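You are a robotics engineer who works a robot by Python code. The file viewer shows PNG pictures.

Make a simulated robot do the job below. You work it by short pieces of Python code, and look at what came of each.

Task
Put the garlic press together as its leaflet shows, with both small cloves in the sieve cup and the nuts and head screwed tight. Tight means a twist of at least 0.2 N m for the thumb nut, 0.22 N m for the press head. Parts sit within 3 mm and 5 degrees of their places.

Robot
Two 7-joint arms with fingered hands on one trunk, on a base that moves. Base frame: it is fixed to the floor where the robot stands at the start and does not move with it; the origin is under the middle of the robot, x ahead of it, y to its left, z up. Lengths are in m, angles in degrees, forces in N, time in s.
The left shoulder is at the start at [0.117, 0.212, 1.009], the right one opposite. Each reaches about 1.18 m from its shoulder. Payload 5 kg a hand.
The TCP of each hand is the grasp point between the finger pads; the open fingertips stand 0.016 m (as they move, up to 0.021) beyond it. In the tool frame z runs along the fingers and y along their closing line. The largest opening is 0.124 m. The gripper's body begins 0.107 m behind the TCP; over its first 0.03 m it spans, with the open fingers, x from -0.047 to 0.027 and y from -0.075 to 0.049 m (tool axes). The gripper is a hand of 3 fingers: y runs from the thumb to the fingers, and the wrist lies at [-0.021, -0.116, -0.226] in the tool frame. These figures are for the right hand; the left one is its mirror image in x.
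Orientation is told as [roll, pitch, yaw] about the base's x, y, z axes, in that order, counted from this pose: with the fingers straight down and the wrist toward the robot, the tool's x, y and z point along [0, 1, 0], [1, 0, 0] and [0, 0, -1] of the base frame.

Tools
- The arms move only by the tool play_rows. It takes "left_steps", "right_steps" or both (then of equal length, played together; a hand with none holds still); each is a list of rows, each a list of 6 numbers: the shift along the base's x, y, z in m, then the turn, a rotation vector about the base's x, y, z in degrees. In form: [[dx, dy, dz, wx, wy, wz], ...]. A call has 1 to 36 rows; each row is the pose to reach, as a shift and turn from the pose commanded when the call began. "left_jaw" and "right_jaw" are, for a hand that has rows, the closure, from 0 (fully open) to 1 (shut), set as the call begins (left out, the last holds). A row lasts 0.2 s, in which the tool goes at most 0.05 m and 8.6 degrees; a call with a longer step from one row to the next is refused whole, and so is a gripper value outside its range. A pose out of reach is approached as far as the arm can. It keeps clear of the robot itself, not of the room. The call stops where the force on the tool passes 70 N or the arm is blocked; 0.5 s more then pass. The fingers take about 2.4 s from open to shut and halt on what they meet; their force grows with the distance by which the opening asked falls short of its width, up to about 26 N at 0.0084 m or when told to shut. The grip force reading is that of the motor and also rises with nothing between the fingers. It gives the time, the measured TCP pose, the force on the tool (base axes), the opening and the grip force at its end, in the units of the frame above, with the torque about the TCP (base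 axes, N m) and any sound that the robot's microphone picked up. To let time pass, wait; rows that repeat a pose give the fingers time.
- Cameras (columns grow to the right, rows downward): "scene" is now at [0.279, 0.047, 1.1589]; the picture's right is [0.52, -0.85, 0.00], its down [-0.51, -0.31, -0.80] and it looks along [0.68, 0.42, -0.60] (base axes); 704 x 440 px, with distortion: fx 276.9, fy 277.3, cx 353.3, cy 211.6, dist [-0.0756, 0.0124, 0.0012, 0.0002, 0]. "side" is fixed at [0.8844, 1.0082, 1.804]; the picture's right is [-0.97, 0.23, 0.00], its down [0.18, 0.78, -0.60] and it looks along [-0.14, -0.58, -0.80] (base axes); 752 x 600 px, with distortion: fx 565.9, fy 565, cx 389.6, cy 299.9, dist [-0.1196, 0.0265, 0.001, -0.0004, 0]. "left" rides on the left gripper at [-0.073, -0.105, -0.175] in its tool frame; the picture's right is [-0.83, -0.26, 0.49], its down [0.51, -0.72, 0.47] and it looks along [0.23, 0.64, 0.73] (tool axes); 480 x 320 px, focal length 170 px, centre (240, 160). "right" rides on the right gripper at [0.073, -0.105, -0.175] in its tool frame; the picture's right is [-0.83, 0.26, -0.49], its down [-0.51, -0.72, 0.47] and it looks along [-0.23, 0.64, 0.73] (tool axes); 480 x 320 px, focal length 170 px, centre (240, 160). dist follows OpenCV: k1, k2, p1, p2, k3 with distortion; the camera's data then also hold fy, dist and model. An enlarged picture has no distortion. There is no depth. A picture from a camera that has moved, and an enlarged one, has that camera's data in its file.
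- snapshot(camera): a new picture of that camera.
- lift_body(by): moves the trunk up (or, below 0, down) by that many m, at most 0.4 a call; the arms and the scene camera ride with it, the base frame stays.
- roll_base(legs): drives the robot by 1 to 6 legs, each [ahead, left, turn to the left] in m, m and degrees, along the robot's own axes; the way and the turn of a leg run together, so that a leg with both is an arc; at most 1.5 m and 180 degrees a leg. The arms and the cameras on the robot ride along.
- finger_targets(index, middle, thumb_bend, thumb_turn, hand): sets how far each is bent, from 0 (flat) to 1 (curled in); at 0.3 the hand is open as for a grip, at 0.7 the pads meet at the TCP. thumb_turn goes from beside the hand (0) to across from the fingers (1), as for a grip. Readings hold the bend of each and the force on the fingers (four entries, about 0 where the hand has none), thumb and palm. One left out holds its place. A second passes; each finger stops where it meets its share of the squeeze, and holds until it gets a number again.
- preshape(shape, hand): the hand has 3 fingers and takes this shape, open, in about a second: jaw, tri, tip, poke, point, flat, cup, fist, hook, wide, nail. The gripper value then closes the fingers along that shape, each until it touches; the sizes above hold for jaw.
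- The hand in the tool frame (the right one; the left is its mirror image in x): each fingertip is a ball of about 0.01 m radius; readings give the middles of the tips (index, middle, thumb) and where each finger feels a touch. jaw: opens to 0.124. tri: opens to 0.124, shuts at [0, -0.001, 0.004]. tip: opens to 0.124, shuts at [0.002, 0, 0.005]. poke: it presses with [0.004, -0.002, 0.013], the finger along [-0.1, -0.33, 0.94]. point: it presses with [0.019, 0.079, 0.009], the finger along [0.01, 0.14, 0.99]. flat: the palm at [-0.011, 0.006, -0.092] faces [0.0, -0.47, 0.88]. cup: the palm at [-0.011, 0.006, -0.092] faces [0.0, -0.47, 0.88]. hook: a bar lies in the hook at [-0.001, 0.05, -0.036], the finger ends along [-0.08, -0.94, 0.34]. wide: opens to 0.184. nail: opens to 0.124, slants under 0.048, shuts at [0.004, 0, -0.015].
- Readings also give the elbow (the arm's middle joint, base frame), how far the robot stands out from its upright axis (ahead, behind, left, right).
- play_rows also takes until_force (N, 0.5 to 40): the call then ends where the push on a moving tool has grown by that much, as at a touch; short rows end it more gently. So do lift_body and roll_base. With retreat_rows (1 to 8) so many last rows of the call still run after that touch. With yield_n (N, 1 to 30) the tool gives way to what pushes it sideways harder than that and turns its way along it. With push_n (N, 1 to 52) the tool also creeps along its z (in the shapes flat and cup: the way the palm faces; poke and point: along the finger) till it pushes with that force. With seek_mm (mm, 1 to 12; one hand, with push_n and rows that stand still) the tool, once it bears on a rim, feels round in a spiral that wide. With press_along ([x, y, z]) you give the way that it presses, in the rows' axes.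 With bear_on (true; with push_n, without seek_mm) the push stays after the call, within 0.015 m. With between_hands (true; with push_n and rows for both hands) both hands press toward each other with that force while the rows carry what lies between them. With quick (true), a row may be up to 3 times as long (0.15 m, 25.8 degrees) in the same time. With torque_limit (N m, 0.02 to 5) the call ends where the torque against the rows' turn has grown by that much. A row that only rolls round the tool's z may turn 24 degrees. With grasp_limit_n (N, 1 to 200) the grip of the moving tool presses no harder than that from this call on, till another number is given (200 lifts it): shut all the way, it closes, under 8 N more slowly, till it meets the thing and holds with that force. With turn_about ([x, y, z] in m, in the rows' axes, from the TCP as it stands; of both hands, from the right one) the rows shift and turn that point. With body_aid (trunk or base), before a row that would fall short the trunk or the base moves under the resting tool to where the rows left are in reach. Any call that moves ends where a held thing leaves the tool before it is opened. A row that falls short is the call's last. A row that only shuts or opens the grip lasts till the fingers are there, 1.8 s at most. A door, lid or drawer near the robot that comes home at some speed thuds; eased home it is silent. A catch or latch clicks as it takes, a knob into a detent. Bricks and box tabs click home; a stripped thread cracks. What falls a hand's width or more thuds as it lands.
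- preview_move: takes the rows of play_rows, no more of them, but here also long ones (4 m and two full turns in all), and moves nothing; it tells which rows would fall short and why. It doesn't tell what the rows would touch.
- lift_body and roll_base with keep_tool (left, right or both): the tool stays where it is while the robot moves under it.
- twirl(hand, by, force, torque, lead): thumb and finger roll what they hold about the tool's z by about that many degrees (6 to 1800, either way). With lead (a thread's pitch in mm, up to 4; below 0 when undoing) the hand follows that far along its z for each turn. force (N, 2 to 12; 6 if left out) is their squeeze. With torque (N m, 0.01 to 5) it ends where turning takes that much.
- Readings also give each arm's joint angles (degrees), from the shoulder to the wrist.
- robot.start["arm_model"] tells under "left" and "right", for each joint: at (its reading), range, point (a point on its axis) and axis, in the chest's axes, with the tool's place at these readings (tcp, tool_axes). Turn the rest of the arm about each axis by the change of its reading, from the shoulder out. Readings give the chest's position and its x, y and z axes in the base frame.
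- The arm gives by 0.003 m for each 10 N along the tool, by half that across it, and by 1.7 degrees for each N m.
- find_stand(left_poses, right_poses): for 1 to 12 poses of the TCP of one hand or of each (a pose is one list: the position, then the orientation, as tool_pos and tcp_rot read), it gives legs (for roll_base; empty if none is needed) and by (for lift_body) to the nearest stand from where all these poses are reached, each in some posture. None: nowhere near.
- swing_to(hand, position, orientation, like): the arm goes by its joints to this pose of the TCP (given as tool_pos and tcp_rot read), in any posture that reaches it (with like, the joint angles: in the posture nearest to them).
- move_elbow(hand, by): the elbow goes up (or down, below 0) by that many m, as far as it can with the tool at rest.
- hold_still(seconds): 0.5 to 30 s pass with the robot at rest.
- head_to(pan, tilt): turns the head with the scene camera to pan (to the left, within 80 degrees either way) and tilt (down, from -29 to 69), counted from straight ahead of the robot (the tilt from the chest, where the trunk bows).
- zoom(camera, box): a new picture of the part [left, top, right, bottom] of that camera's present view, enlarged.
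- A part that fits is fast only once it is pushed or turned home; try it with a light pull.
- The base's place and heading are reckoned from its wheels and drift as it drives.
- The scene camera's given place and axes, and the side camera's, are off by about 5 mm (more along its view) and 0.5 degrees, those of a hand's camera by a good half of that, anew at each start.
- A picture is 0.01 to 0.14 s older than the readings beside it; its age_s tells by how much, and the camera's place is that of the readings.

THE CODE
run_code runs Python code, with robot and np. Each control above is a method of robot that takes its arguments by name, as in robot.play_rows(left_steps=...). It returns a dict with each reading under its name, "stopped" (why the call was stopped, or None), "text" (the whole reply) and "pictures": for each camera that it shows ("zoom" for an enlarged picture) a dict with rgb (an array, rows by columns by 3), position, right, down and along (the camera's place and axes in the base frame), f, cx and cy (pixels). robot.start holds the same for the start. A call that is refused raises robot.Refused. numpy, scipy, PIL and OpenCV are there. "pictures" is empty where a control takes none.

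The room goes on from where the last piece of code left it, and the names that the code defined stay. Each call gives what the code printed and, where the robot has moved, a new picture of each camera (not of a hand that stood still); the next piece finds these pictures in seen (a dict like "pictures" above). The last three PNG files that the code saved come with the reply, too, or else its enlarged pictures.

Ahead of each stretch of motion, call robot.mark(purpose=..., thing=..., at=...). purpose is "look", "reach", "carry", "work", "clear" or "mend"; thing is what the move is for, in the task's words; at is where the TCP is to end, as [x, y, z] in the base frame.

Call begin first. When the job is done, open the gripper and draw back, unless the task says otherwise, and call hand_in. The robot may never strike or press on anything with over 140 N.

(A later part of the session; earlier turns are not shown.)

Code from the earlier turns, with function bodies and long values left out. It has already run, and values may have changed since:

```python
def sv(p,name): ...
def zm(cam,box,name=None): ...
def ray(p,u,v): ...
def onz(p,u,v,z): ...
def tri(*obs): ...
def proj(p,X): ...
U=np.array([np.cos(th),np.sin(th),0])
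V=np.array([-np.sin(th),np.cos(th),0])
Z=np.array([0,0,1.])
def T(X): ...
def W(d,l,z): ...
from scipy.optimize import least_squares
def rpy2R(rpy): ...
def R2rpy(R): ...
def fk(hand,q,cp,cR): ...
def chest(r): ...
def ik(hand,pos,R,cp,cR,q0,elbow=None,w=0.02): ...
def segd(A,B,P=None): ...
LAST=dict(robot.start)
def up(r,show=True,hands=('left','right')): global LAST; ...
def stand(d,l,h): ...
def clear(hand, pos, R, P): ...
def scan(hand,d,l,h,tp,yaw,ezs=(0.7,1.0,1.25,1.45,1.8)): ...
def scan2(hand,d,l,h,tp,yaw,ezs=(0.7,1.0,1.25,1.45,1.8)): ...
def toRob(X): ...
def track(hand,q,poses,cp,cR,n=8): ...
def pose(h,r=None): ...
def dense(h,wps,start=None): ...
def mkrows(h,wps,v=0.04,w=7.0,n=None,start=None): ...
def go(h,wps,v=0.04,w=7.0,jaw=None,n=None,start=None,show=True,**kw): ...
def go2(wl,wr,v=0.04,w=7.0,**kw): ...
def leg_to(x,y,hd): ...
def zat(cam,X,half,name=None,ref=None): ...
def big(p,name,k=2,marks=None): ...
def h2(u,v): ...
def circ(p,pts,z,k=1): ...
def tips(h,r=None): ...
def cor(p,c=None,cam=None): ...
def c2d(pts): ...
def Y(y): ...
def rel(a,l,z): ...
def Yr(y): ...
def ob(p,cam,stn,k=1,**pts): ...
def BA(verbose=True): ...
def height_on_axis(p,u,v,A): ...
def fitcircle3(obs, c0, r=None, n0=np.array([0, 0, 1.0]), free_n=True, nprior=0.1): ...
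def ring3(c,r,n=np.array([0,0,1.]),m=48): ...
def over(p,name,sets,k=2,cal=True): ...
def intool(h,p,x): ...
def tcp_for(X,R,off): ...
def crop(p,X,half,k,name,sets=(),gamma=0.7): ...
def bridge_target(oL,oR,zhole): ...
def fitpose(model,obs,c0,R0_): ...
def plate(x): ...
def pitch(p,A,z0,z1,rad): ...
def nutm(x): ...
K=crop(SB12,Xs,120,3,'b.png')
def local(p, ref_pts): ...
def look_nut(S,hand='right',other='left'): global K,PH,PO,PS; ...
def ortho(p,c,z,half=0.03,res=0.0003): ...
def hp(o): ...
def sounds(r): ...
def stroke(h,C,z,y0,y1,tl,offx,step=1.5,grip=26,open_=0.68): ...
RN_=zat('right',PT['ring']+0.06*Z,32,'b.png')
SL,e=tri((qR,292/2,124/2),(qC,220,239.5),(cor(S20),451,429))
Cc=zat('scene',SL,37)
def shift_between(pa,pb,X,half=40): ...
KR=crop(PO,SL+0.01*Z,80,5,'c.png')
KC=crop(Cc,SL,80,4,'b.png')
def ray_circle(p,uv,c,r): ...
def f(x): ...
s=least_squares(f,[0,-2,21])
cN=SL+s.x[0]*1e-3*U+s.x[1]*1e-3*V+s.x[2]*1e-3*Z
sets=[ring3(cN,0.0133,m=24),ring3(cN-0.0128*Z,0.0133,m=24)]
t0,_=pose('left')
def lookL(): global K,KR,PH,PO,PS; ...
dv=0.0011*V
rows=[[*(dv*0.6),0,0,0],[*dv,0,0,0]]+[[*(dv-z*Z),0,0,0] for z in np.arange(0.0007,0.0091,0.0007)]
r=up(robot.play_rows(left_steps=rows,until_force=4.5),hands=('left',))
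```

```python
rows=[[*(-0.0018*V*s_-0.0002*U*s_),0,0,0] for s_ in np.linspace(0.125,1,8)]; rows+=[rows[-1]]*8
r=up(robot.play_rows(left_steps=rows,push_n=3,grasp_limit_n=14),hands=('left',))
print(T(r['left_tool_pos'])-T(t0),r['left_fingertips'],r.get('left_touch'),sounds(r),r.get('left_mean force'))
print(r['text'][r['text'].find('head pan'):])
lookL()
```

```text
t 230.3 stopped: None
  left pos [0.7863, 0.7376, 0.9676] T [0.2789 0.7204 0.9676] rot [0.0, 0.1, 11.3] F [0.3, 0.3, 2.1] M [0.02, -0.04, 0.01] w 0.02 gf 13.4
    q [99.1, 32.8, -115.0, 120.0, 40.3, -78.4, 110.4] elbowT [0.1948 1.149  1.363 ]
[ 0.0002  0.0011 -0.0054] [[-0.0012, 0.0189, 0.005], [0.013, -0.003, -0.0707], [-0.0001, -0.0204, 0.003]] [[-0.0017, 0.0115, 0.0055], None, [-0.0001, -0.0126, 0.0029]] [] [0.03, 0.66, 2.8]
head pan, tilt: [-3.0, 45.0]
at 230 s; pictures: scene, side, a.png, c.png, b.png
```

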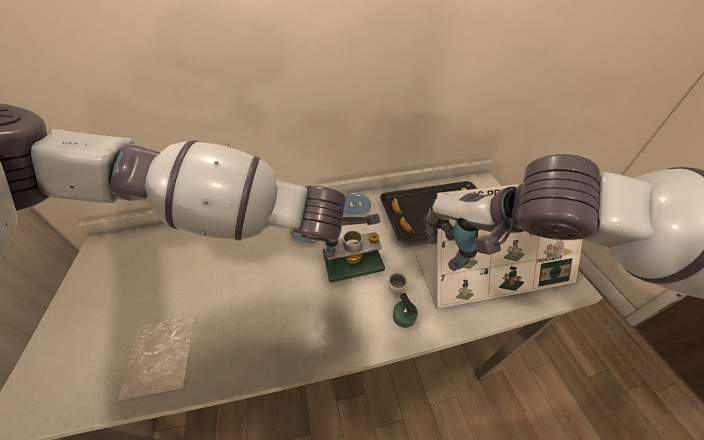

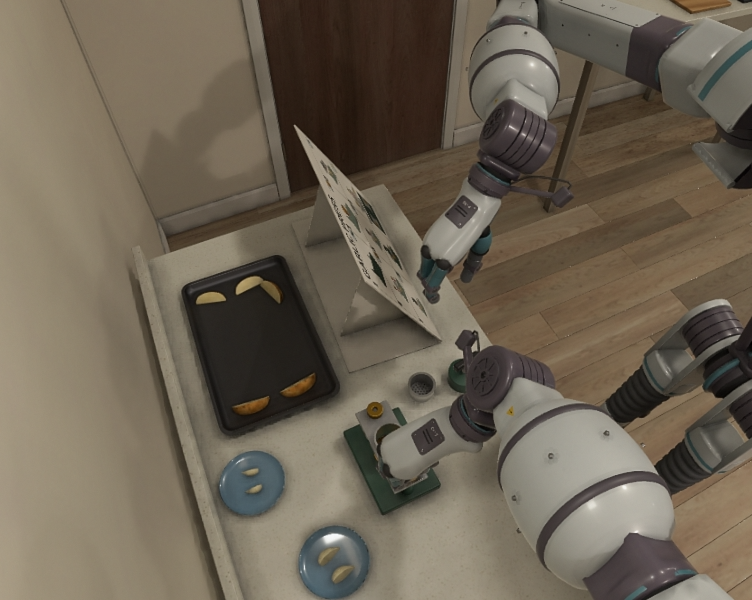

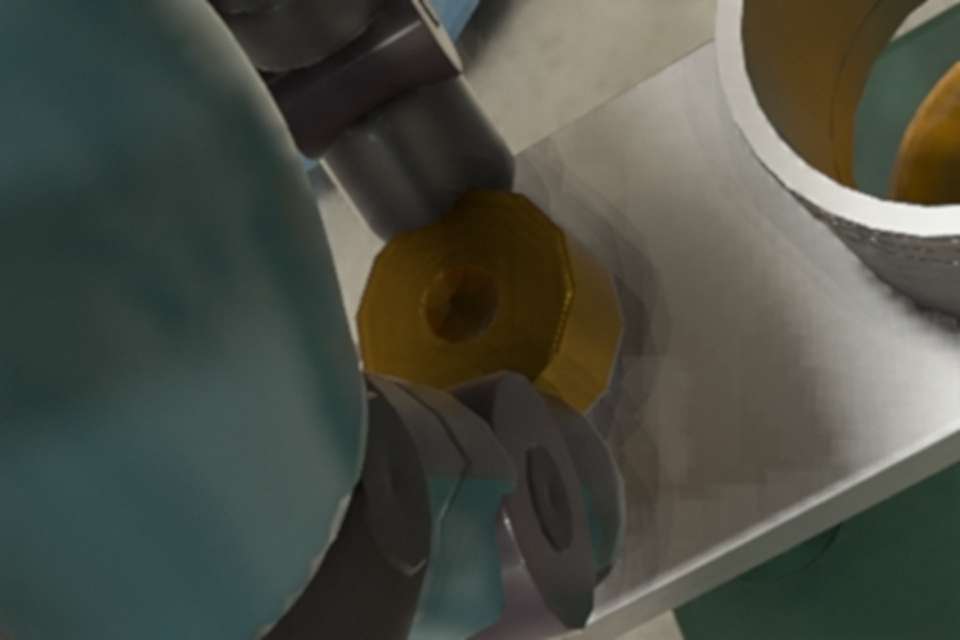

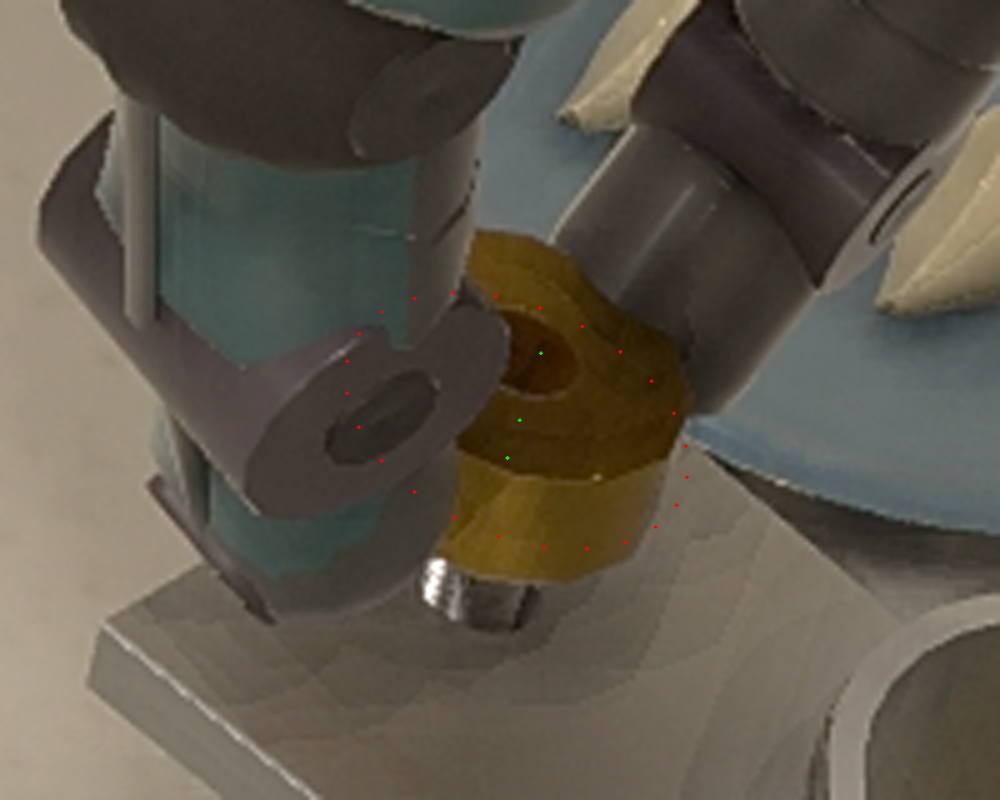

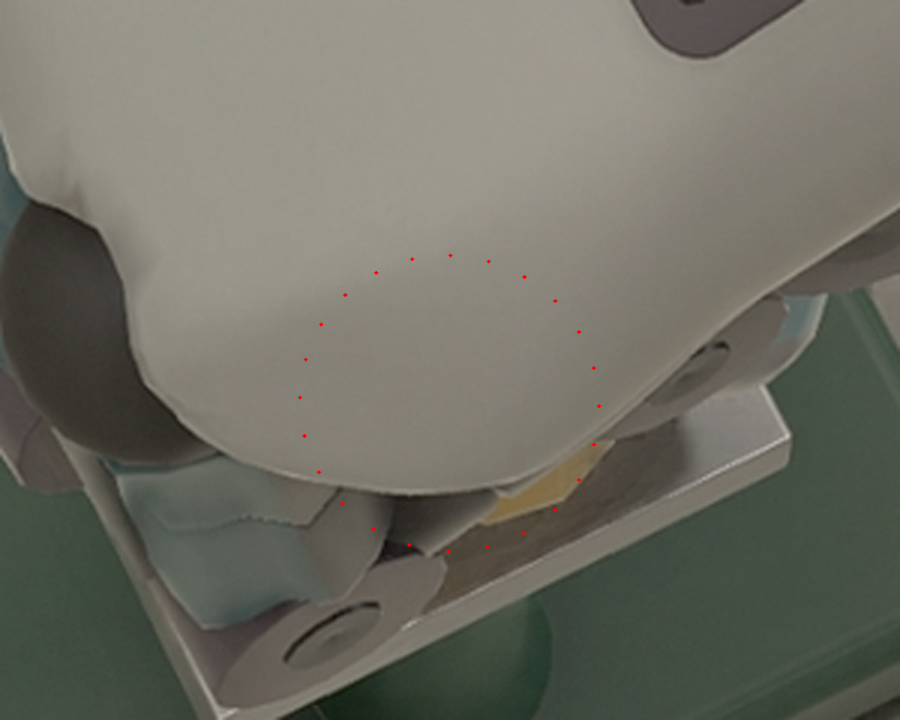

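```python
r=up(robot.play_rows(left_steps=[[0]*6]*4,push_n=5,seek_mm=4,grasp_limit_n=18),hands=('left',))
print(T(r['left_tool_pos'])-T(t0),r['left_fingertips'],r.get('left_touch'),sounds(r),r.get('left_mean force'))
print(r['text'][r['text'].find('head pan'):])
lookL()
```

```text
t 235.0 stopped: stopped in row 4 (left hand): it sank and bears again, or is held from two sides; the commanded pose is now the measured one
  left pos [0.7875, 0.7375, 0.9602] T [0.28   0.7201 0.9602] rot [0.1, 0.3, 11.3] F [1.1, -0.1, -0.2] M [0.03, -0.02, 0.0] w 0.0188 gf 18.2
    q [98.0, 32.8, -114.6, 119.3, 39.8, -78.2, 109.9] elbowT [0.1942 1.148  1.3542]
[ 0.0014  0.0007 -0.0128] [[-0.0012, 0.0189, 0.005], [0.013, -0.003, -0.0707], [-0.0012, -0.0202, 0.0029]] [[-0.0021, 0.0133, 0.0044], None, [-0.0009, -0.0119, 0.003]] [] [-0.17, -0.12, 2.46]
head pan, tilt: [-3.0, 45.0]
stopped in row 4 (left hand): it sank and bears again, or is held from two sides; the commanded pose is now the measured one
at 235 s; pictures: scene, left, side, a.png, c.png, b.png
```

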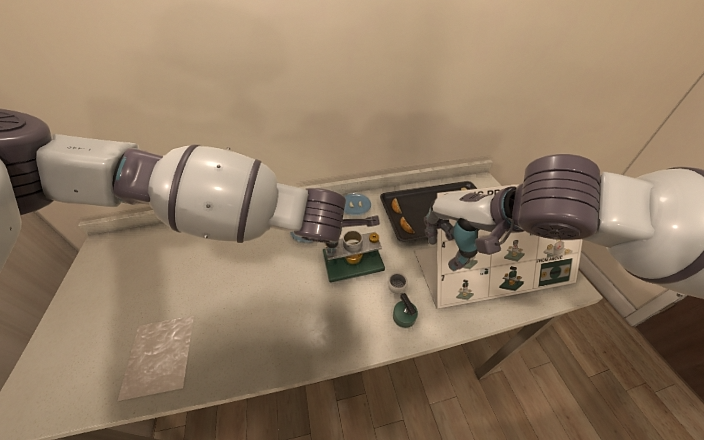

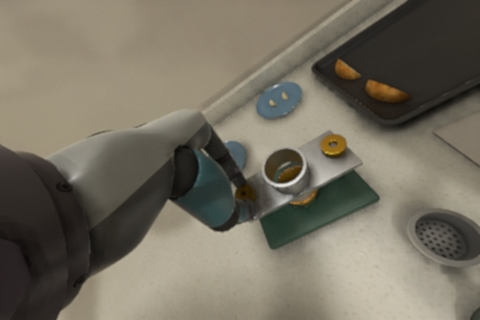

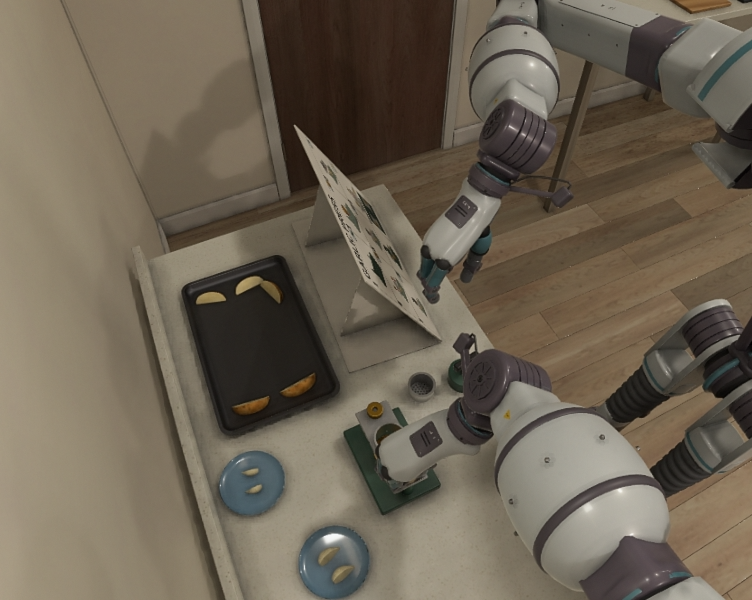

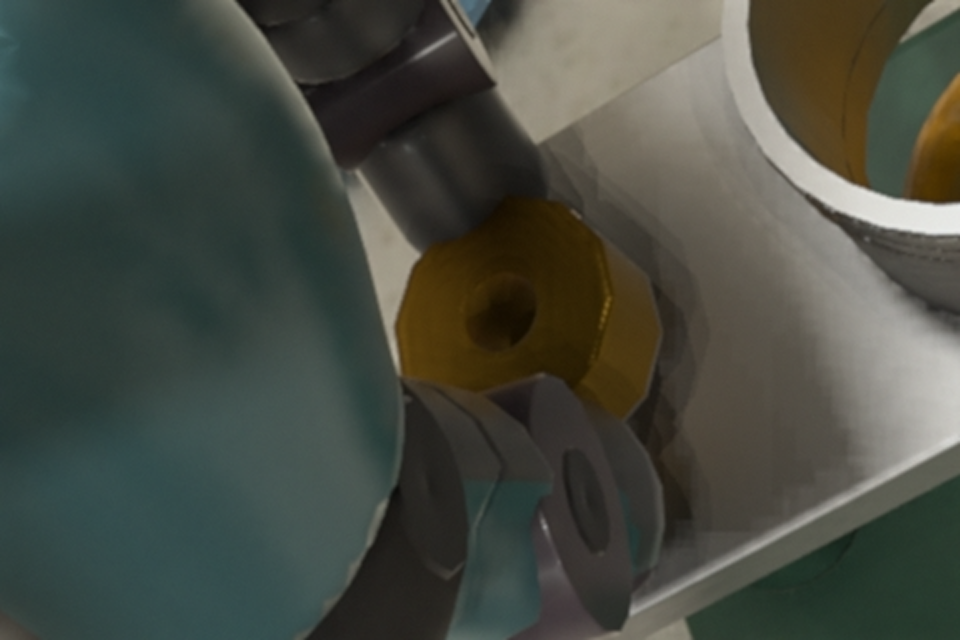

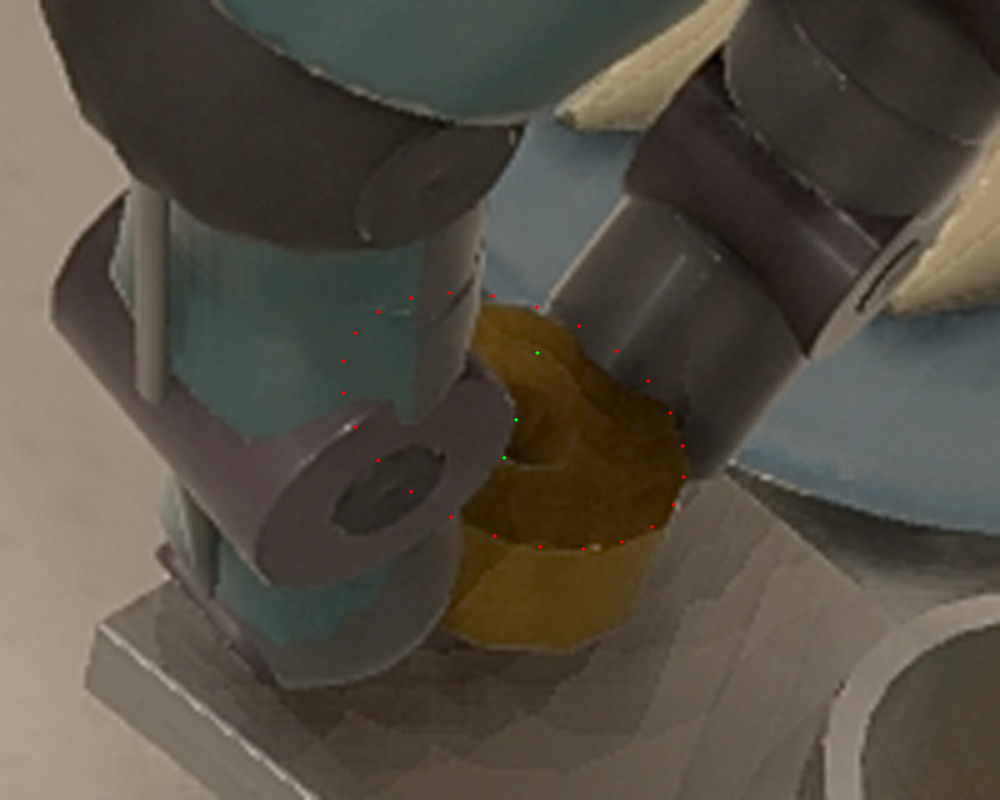

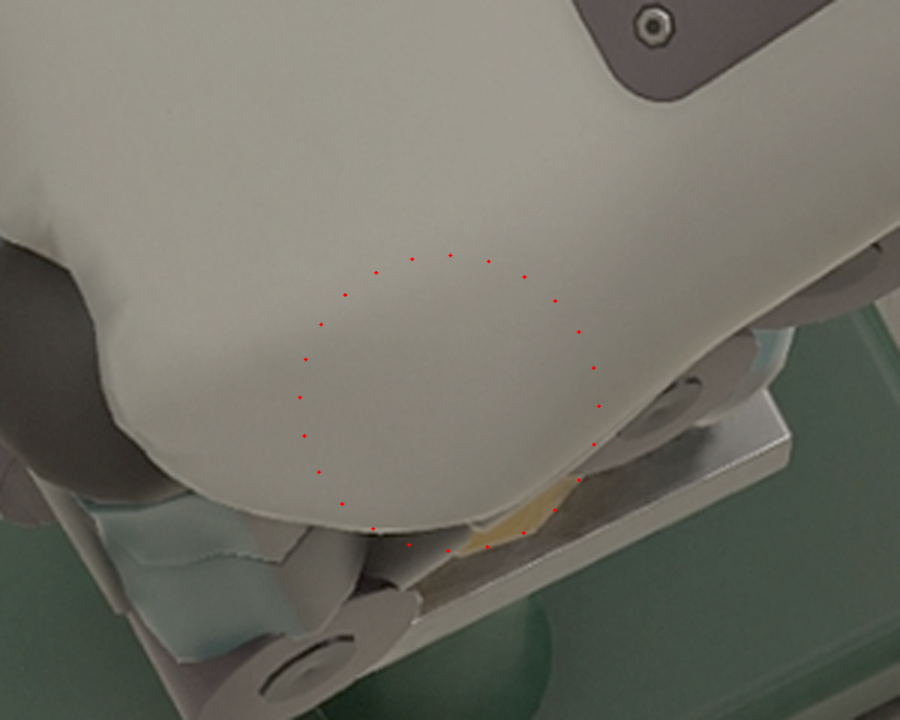

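```python
robot.mark(purpose='work',thing='second thumb nut',at=list(np.array(LAST['left_tool_pos'])-0.003*Z))
r=up(robot.twirl(hand='left',by=1150,lead=1.0,force=7,torque=0.3),hands=('left',))
print(r['text'][r['text'].find('head pan'):], r['left_fingertips'],sounds(r))
lookL()
```

```text
t 330.7 stopped: the twist at the wrist rose to the torque asked for
  left pos [0.7857, 0.7264, 0.9557] T [0.2761 0.7096 0.9557] rot [-0.9, -0.4, -27.8] F [0.5, 1.0, -0.7] M [-0.02, 0.0, 0.01] w 0.0787 gf 0.0
    q [87.1, 42.9, -102.5, 118.0, 39.2, -54.3, 63.8] elbowT [0.1532 1.2281 1.2934]
head pan, tilt: [-3.0, 45.0]
fingers rolled: 1062.0
strokes: 29
stopped: the twist at the wrist rose to the torque asked for [[0.0, 0.0482, 0.005], [0.0126, -0.0048, -0.0572], [0.0003, -0.0492, 0.0037]] []
at 331 s; pictures: scene, left, side, a.png, c.png, b.png
```

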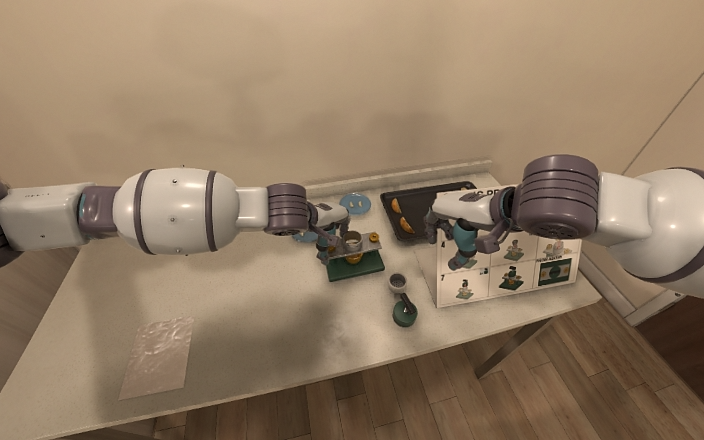

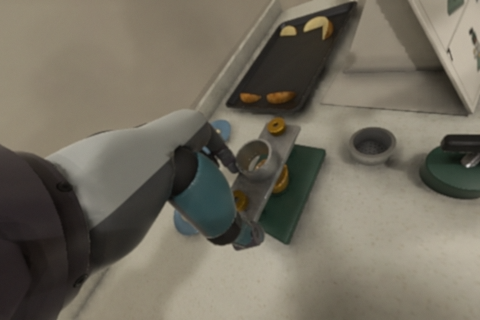

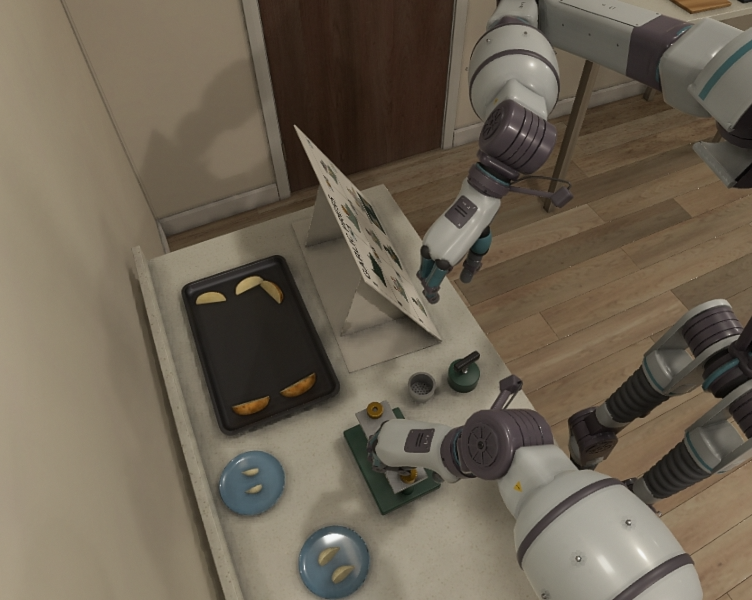

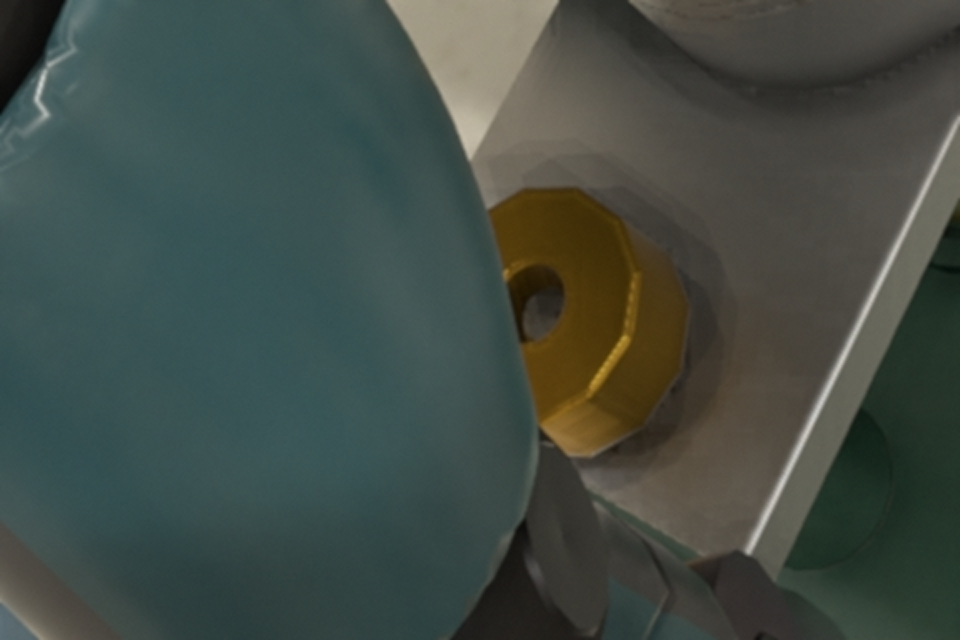

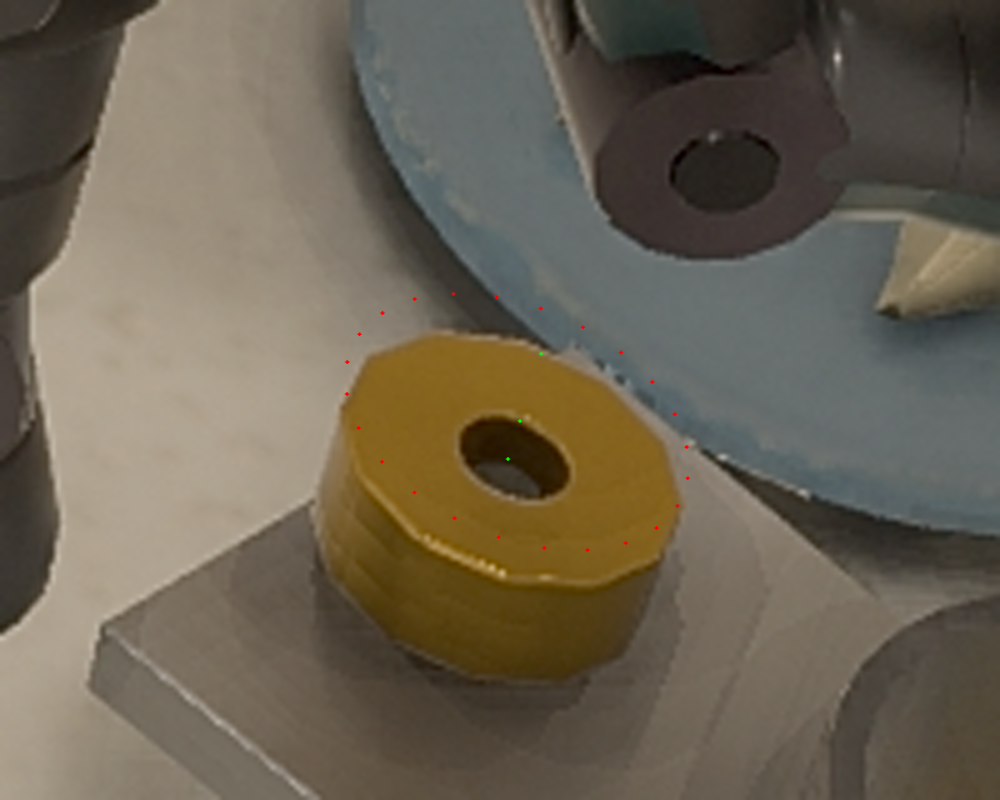

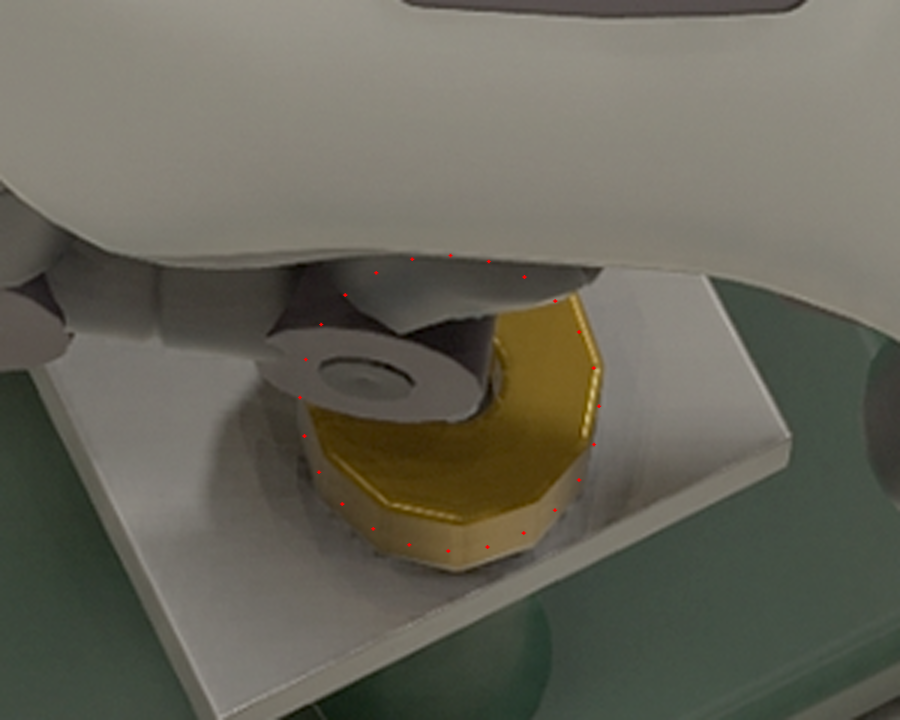

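```python
NL=W(0.280,0.7186,0.954)
tg=tcp_for([NL[0],NL[1],0.9575],Y(14),[-0.0012,0,0])
r=go('left',[(W(0.278,0.717,0.9575),Y(-28)),(tg,Y(14))],w=8,jaw=0.66)
t,R=pose('left'); dv=tg-t
r=up(robot.play_rows(left_steps=[[*(dv*0.5),0,0,0]]*9,left_jaw=1.0,grasp_limit_n=26),hands=('left',))
print(r['left_finger forces'],r['left_fingertips'],r.get('left_touch'),r.get('left_mean force'))
Pb=zat('right',SL+0.004*Z,27); crop(Pb,SL+0.004*Z,80,5,'a.png')
t,R=pose('left'); piv=(np.array([NL[0],NL[1],t[2]])-t).round(4).tolist()
r=up(robot.play_rows(left_steps=[[0,0,0,0,0,-a] for a in np.arange(1.5,39.1,1.5)],torque_limit=0.3,turn_about=piv),hands=('left',))
print(r['left_finger forces'],r['left_fingertips'],r.get('left_touch'),sounds(r))
Pb=zat('right',SL+0.004*Z,27); crop(Pb,SL+0.004*Z,80,5,'b.png')
```

```text
t 333.6 stopped: None
  left pos [0.7867, 0.7351, 0.9583] T [0.2788 0.7179 0.9583] rot [-0.1, 0.1, 25.2] F [-0.1, -0.6, -0.7] M [0.02, -0.01, 0.02] w 0.0429 gf 0.0
    q [80.2, 32.7, -94.7, 117.0, 35.0, -97.0, 109.4] elbowT [0.1728 1.15   1.239 ]
t 335.8 stopped: None
  left pos [0.787, 0.7367, 0.9578] T [0.2794 0.7194 0.9578] rot [-0.1, 0.1, 25.3] F [-2.3, 0.4, -0.3] M [0.0, 0.03, 0.11] w 0.0229 gf 26.1
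    q [80.1, 32.8, -94.7, 116.9, 34.9, -97.0, 109.5] elbowT [0.1732 1.1515 1.2392]
[22.3, 0.1, 0.1, 0.1, 23.4, 0.1] [[-0.0029, 0.0192, 0.0048], [0.0114, -0.0047, -0.0679], [-0.0013, -0.0223, 0.0031]] [[-0.0029, 0.0124, 0.0036], None, [0.0002, -0.0143, 0.0026]] [-0.71, 0.09, 0.12]
t 341.3 stopped: None
  left pos [0.7882, 0.7376, 0.9582] T [0.2807 0.72   0.9582] rot [0.3, -0.1, -13.1] F [-1.2, -1.5, -0.7] M [-0.03, -0.11, 0.25] w 0.0203 gf 26.3
    q [85.0, 41.5, -100.2, 119.4, 35.0, -66.9, 77.3] elbowT [0.1516 1.2183 1.2808]
[22.2, 0.0, 0.0, 0.1, 23.3, 0.0] [[-0.0044, 0.0181, 0.0052], [0.0119, -0.002, -0.0724], [-0.0034, -0.0201, 0.0031]] [[-0.0042, 0.0123, 0.0047], None, [-0.0034, -0.013, 0.0038]] []
at 341 s; pictures: scene, left, side, a.png, b.png
```

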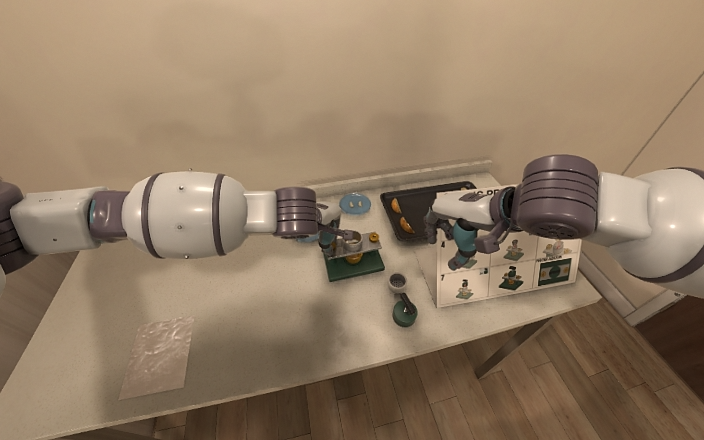

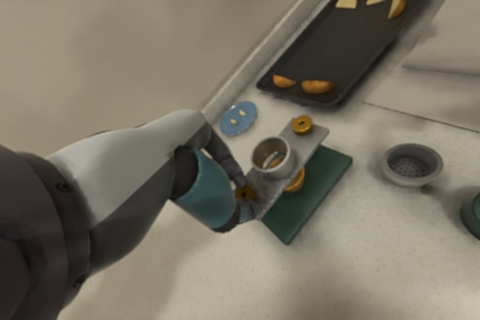

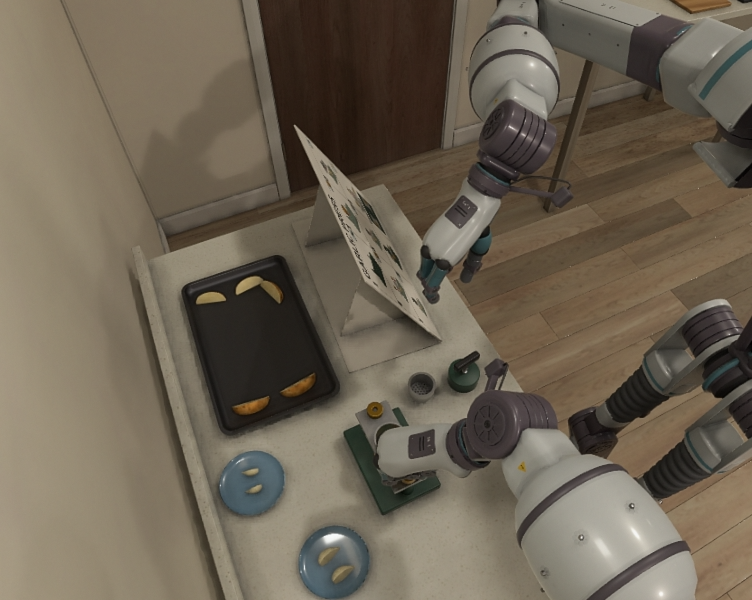

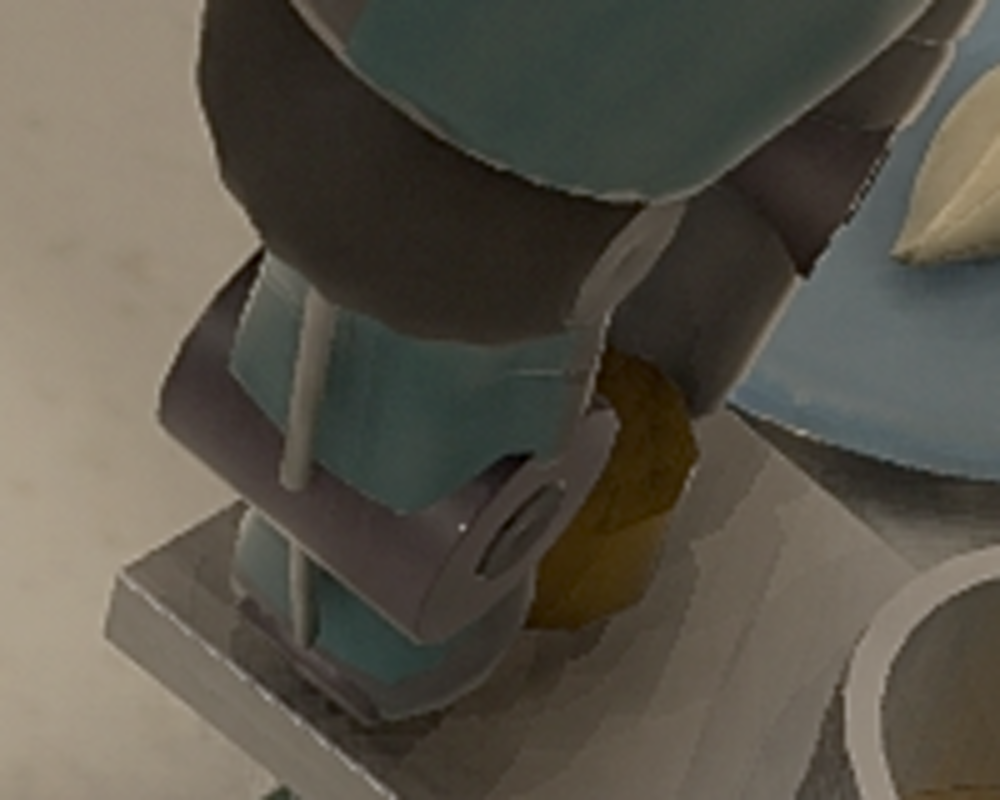

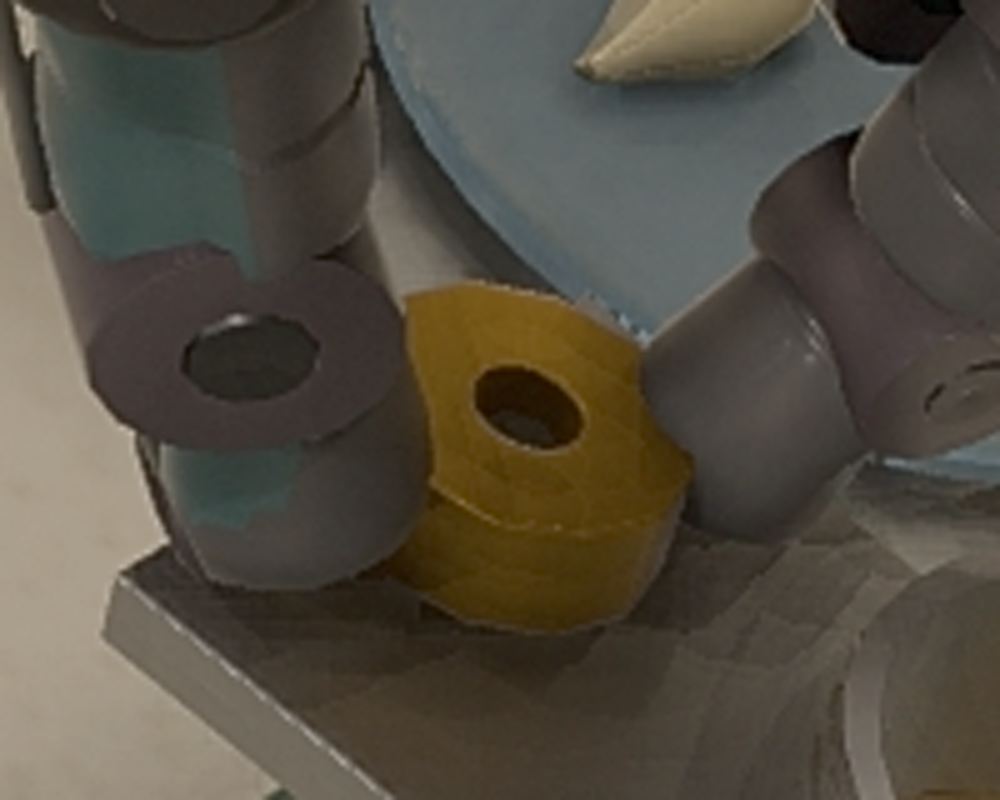

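```python
La_=zat('left',SL+0.004*Z,27); Ra_=zat('right',SL+0.004*Z,27)
t,R=pose('left'); piv=(np.array([NL[0],NL[1],t[2]])-t).round(4).tolist()
r=up(robot.play_rows(left_steps=[[0,0,0,0,0,-a] for a in [1,2,3,4,5,6,6,6]],torque_limit=0.15,turn_about=piv),hands=('left',))
print(r['left_finger forces'],r['left_fingertips'],r.get('left_touch'),sounds(r),r.get('left_mean force'))
Lb_=zat('left',SL+0.004*Z,27,'c.png'); Rb_=zat('right',SL+0.004*Z,27)
crop(Ra_,SL+0.004*Z,60,6,'a.png');crop(Rb_,SL+0.004*Z,60,6,'b.png');
```

```text
t 342.9 stopped: None
  left pos [0.7884, 0.7372, 0.9585] T [0.2809 0.7196 0.9585] rot [0.1, -0.3, -19.2] F [-3.0, 1.3, -0.4] M [0.02, -0.08, 0.25] w 0.0202 gf 26.0
    q [85.5, 42.7, -100.7, 119.0, 36.2, -61.6, 71.4] elbowT [0.1506 1.2244 1.2846]
[21.5, 0.1, 0.0, 0.1, 24.6, 0.0] [[-0.0044, 0.0181, 0.0052], [0.0119, -0.002, -0.0724], [-0.0025, -0.0213, 0.0028]] [[-0.0048, 0.012, 0.005], None, [-0.0022, -0.013, 0.0034]] [] [-2.69, 0.18, -0.19]
at 343 s; pictures: scene, left, side, c.png, a.png, b.png
```

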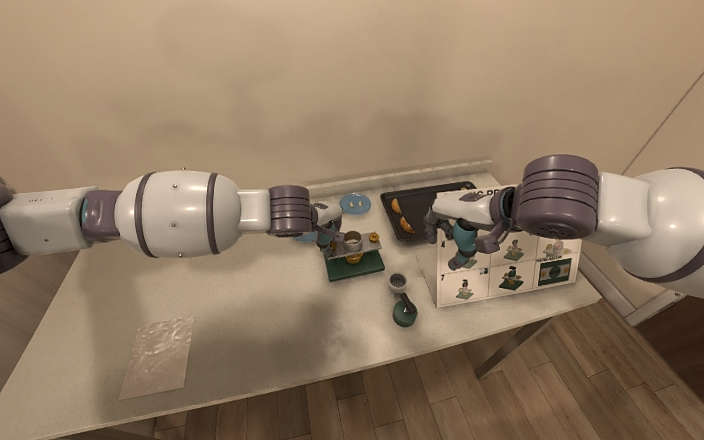

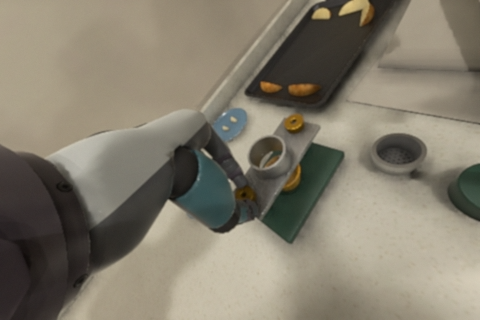

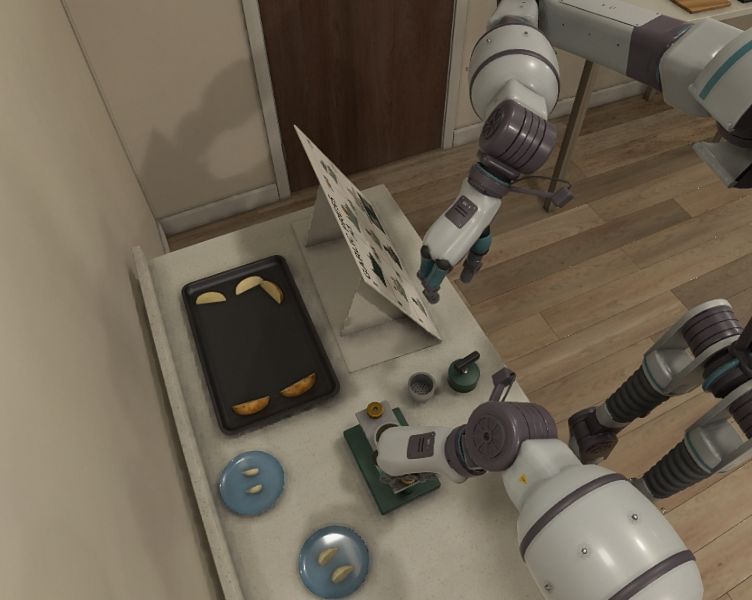

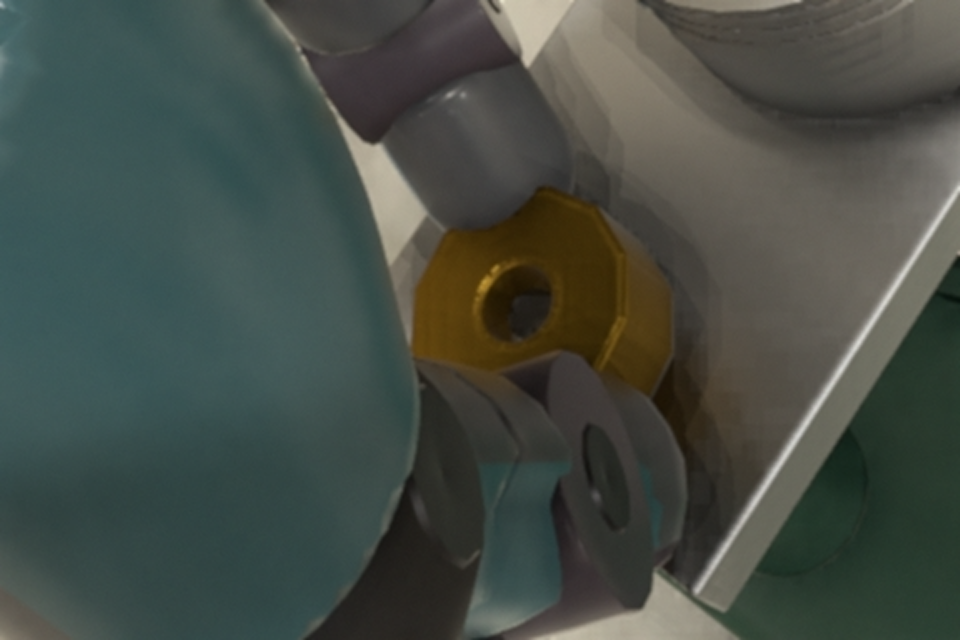

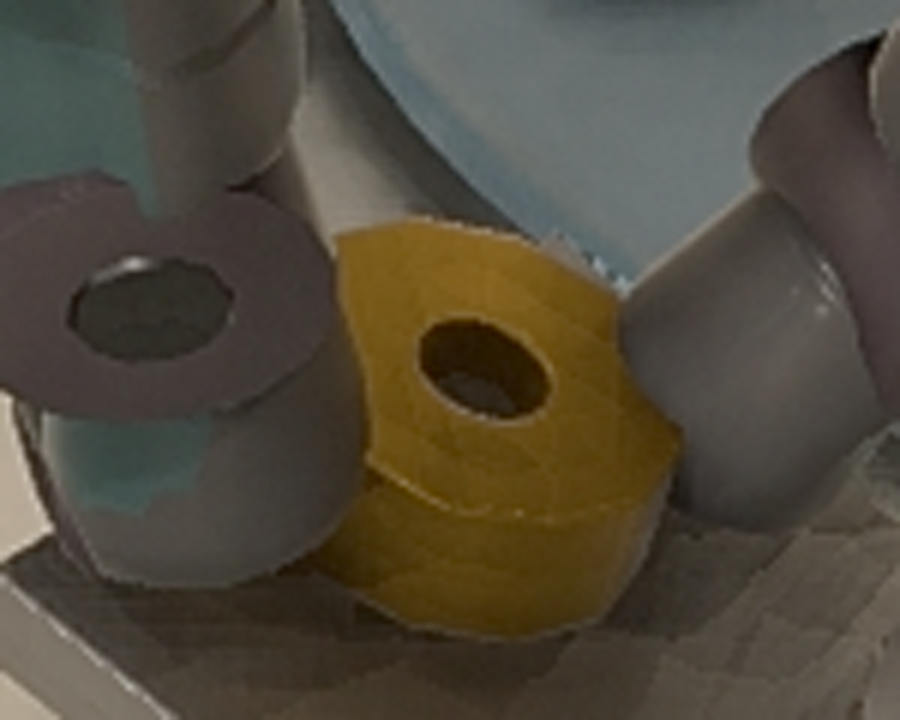

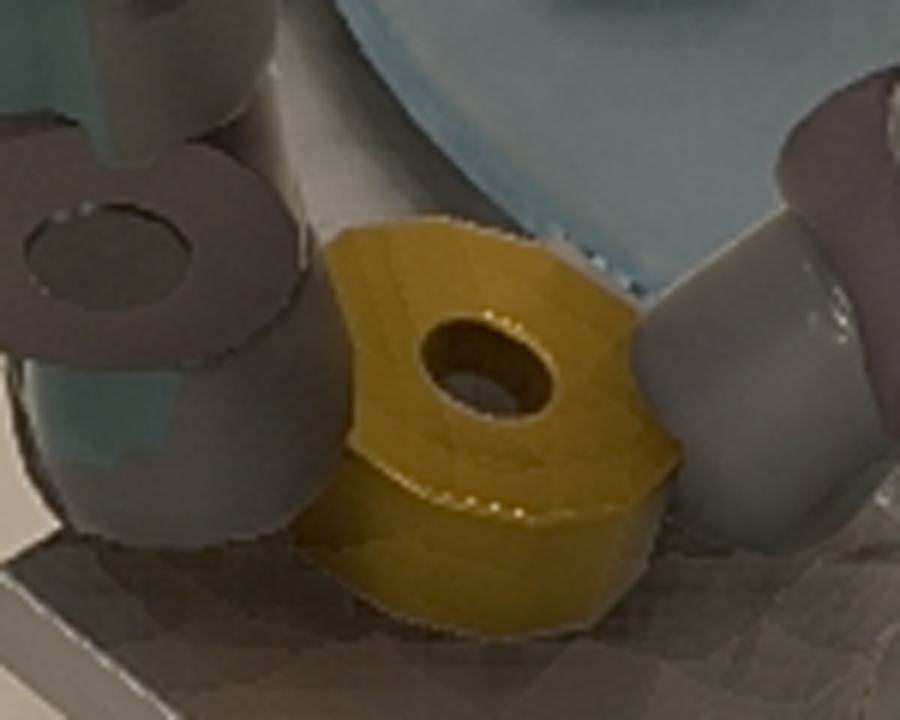

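```python
NL=W(0.279,0.7175,0.954)
tg=tcp_for([NL[0],NL[1],0.9575],Y(12),[-0.0012,-0.0005,0])
up(robot.play_rows(left_steps=[[0]*6],left_jaw=0.68),False)
r=go('left',[(tg,Y(12))],w=8)
t,R=pose('left'); dv=tg-t
r=up(robot.play_rows(left_steps=[[*(dv*0.4),0,0,0]]*9,left_jaw=1.0,grasp_limit_n=26),hands=('left',))
print(r['left_finger forces'],r['left_fingertips'],r.get('left_touch'),r.get('left_mean force'))
Ra_=zat('left',SL+0.004*Z,27,'a.png')
m0=r['left_moment'][2]; tl=float(np.clip(0.34-m0,0.15,0.38))
t,R=pose('left'); piv=(np.array([NL[0],NL[1],t[2]])-t).round(4).tolist()
r=up(robot.play_rows(left_steps=[[0,0,0,0,0,-a] for a in np.arange(1.5,39.1,1.5)],torque_limit=tl,turn_about=piv),hands=('left',))
print(tl,r['left_finger forces'],r['left_fingertips'],r.get('left_touch'),sounds(r))
Rb_=zat('left',SL+0.004*Z,27,'b.png'); Pb=zat('right',SL+0.004*Z,27); crop(Pb,SL+0.004*Z,60,6,'c.png');
```

```text
t 346.3 stopped: None
  left pos [0.7871, 0.7364, 0.9587] T [0.2794 0.7191 0.9587] rot [0.0, 0.1, 23.1] F [1.4, -0.6, 1.0] M [0.01, 0.03, -0.02] w 0.0409 gf 0.1
    q [80.6, 33.2, -95.1, 117.3, 34.9, -95.5, 107.8] elbowT [0.1756 1.1568 1.2407]
t 349.6 stopped: stopped in row 9 (left hand): the held thing left the tool; the commanded pose is now the measured one
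  left pos [0.784, 0.729, 0.9596] T [0.2749 0.7124 0.9596] rot [-0.3, 0.4, 22.6] F [-1.5, -5.6, 0.9] M [-0.03, 0.03, -0.03] w 0.0019 gf 25.7
    q [80.4, 32.7, -94.9, 117.4, 34.9, -95.4, 107.8] elbowT [0.1746 1.1541 1.2391]
[0.1, 0.0, 0.0, 0.0, 0.1, 0.1] [[-0.0049, 0.0002, 0.0023], [0.0119, -0.0038, -0.0617], [0.0025, -0.0118, 0.0031]] None [-1.07, -6.41, 0.26]
t 355.1 stopped: None
  left pos [0.7826, 0.7334, 0.9586] T [0.2744 0.717  0.9586] rot [-0.2, 0.3, -16.2] F [-1.3, -2.0, 1.1] M [0.0, -0.01, 0.03] w 0.0 gf 25.9
    q [84.7, 42.1, -99.6, 119.9, 35.7, -65.2, 74.4] elbowT [0.153 1.222 1.278]
0.37 [0.1, 0.0, 0.0, 0.0, 0.0, 0.0] [[-0.005, 0.0001, 0.0029], [0.013, -0.0016, -0.0707], [0.0027, -0.0119, 0.0025]] None []
at 355 s; pictures: scene, left, side, a.png, b.png, c.png
```

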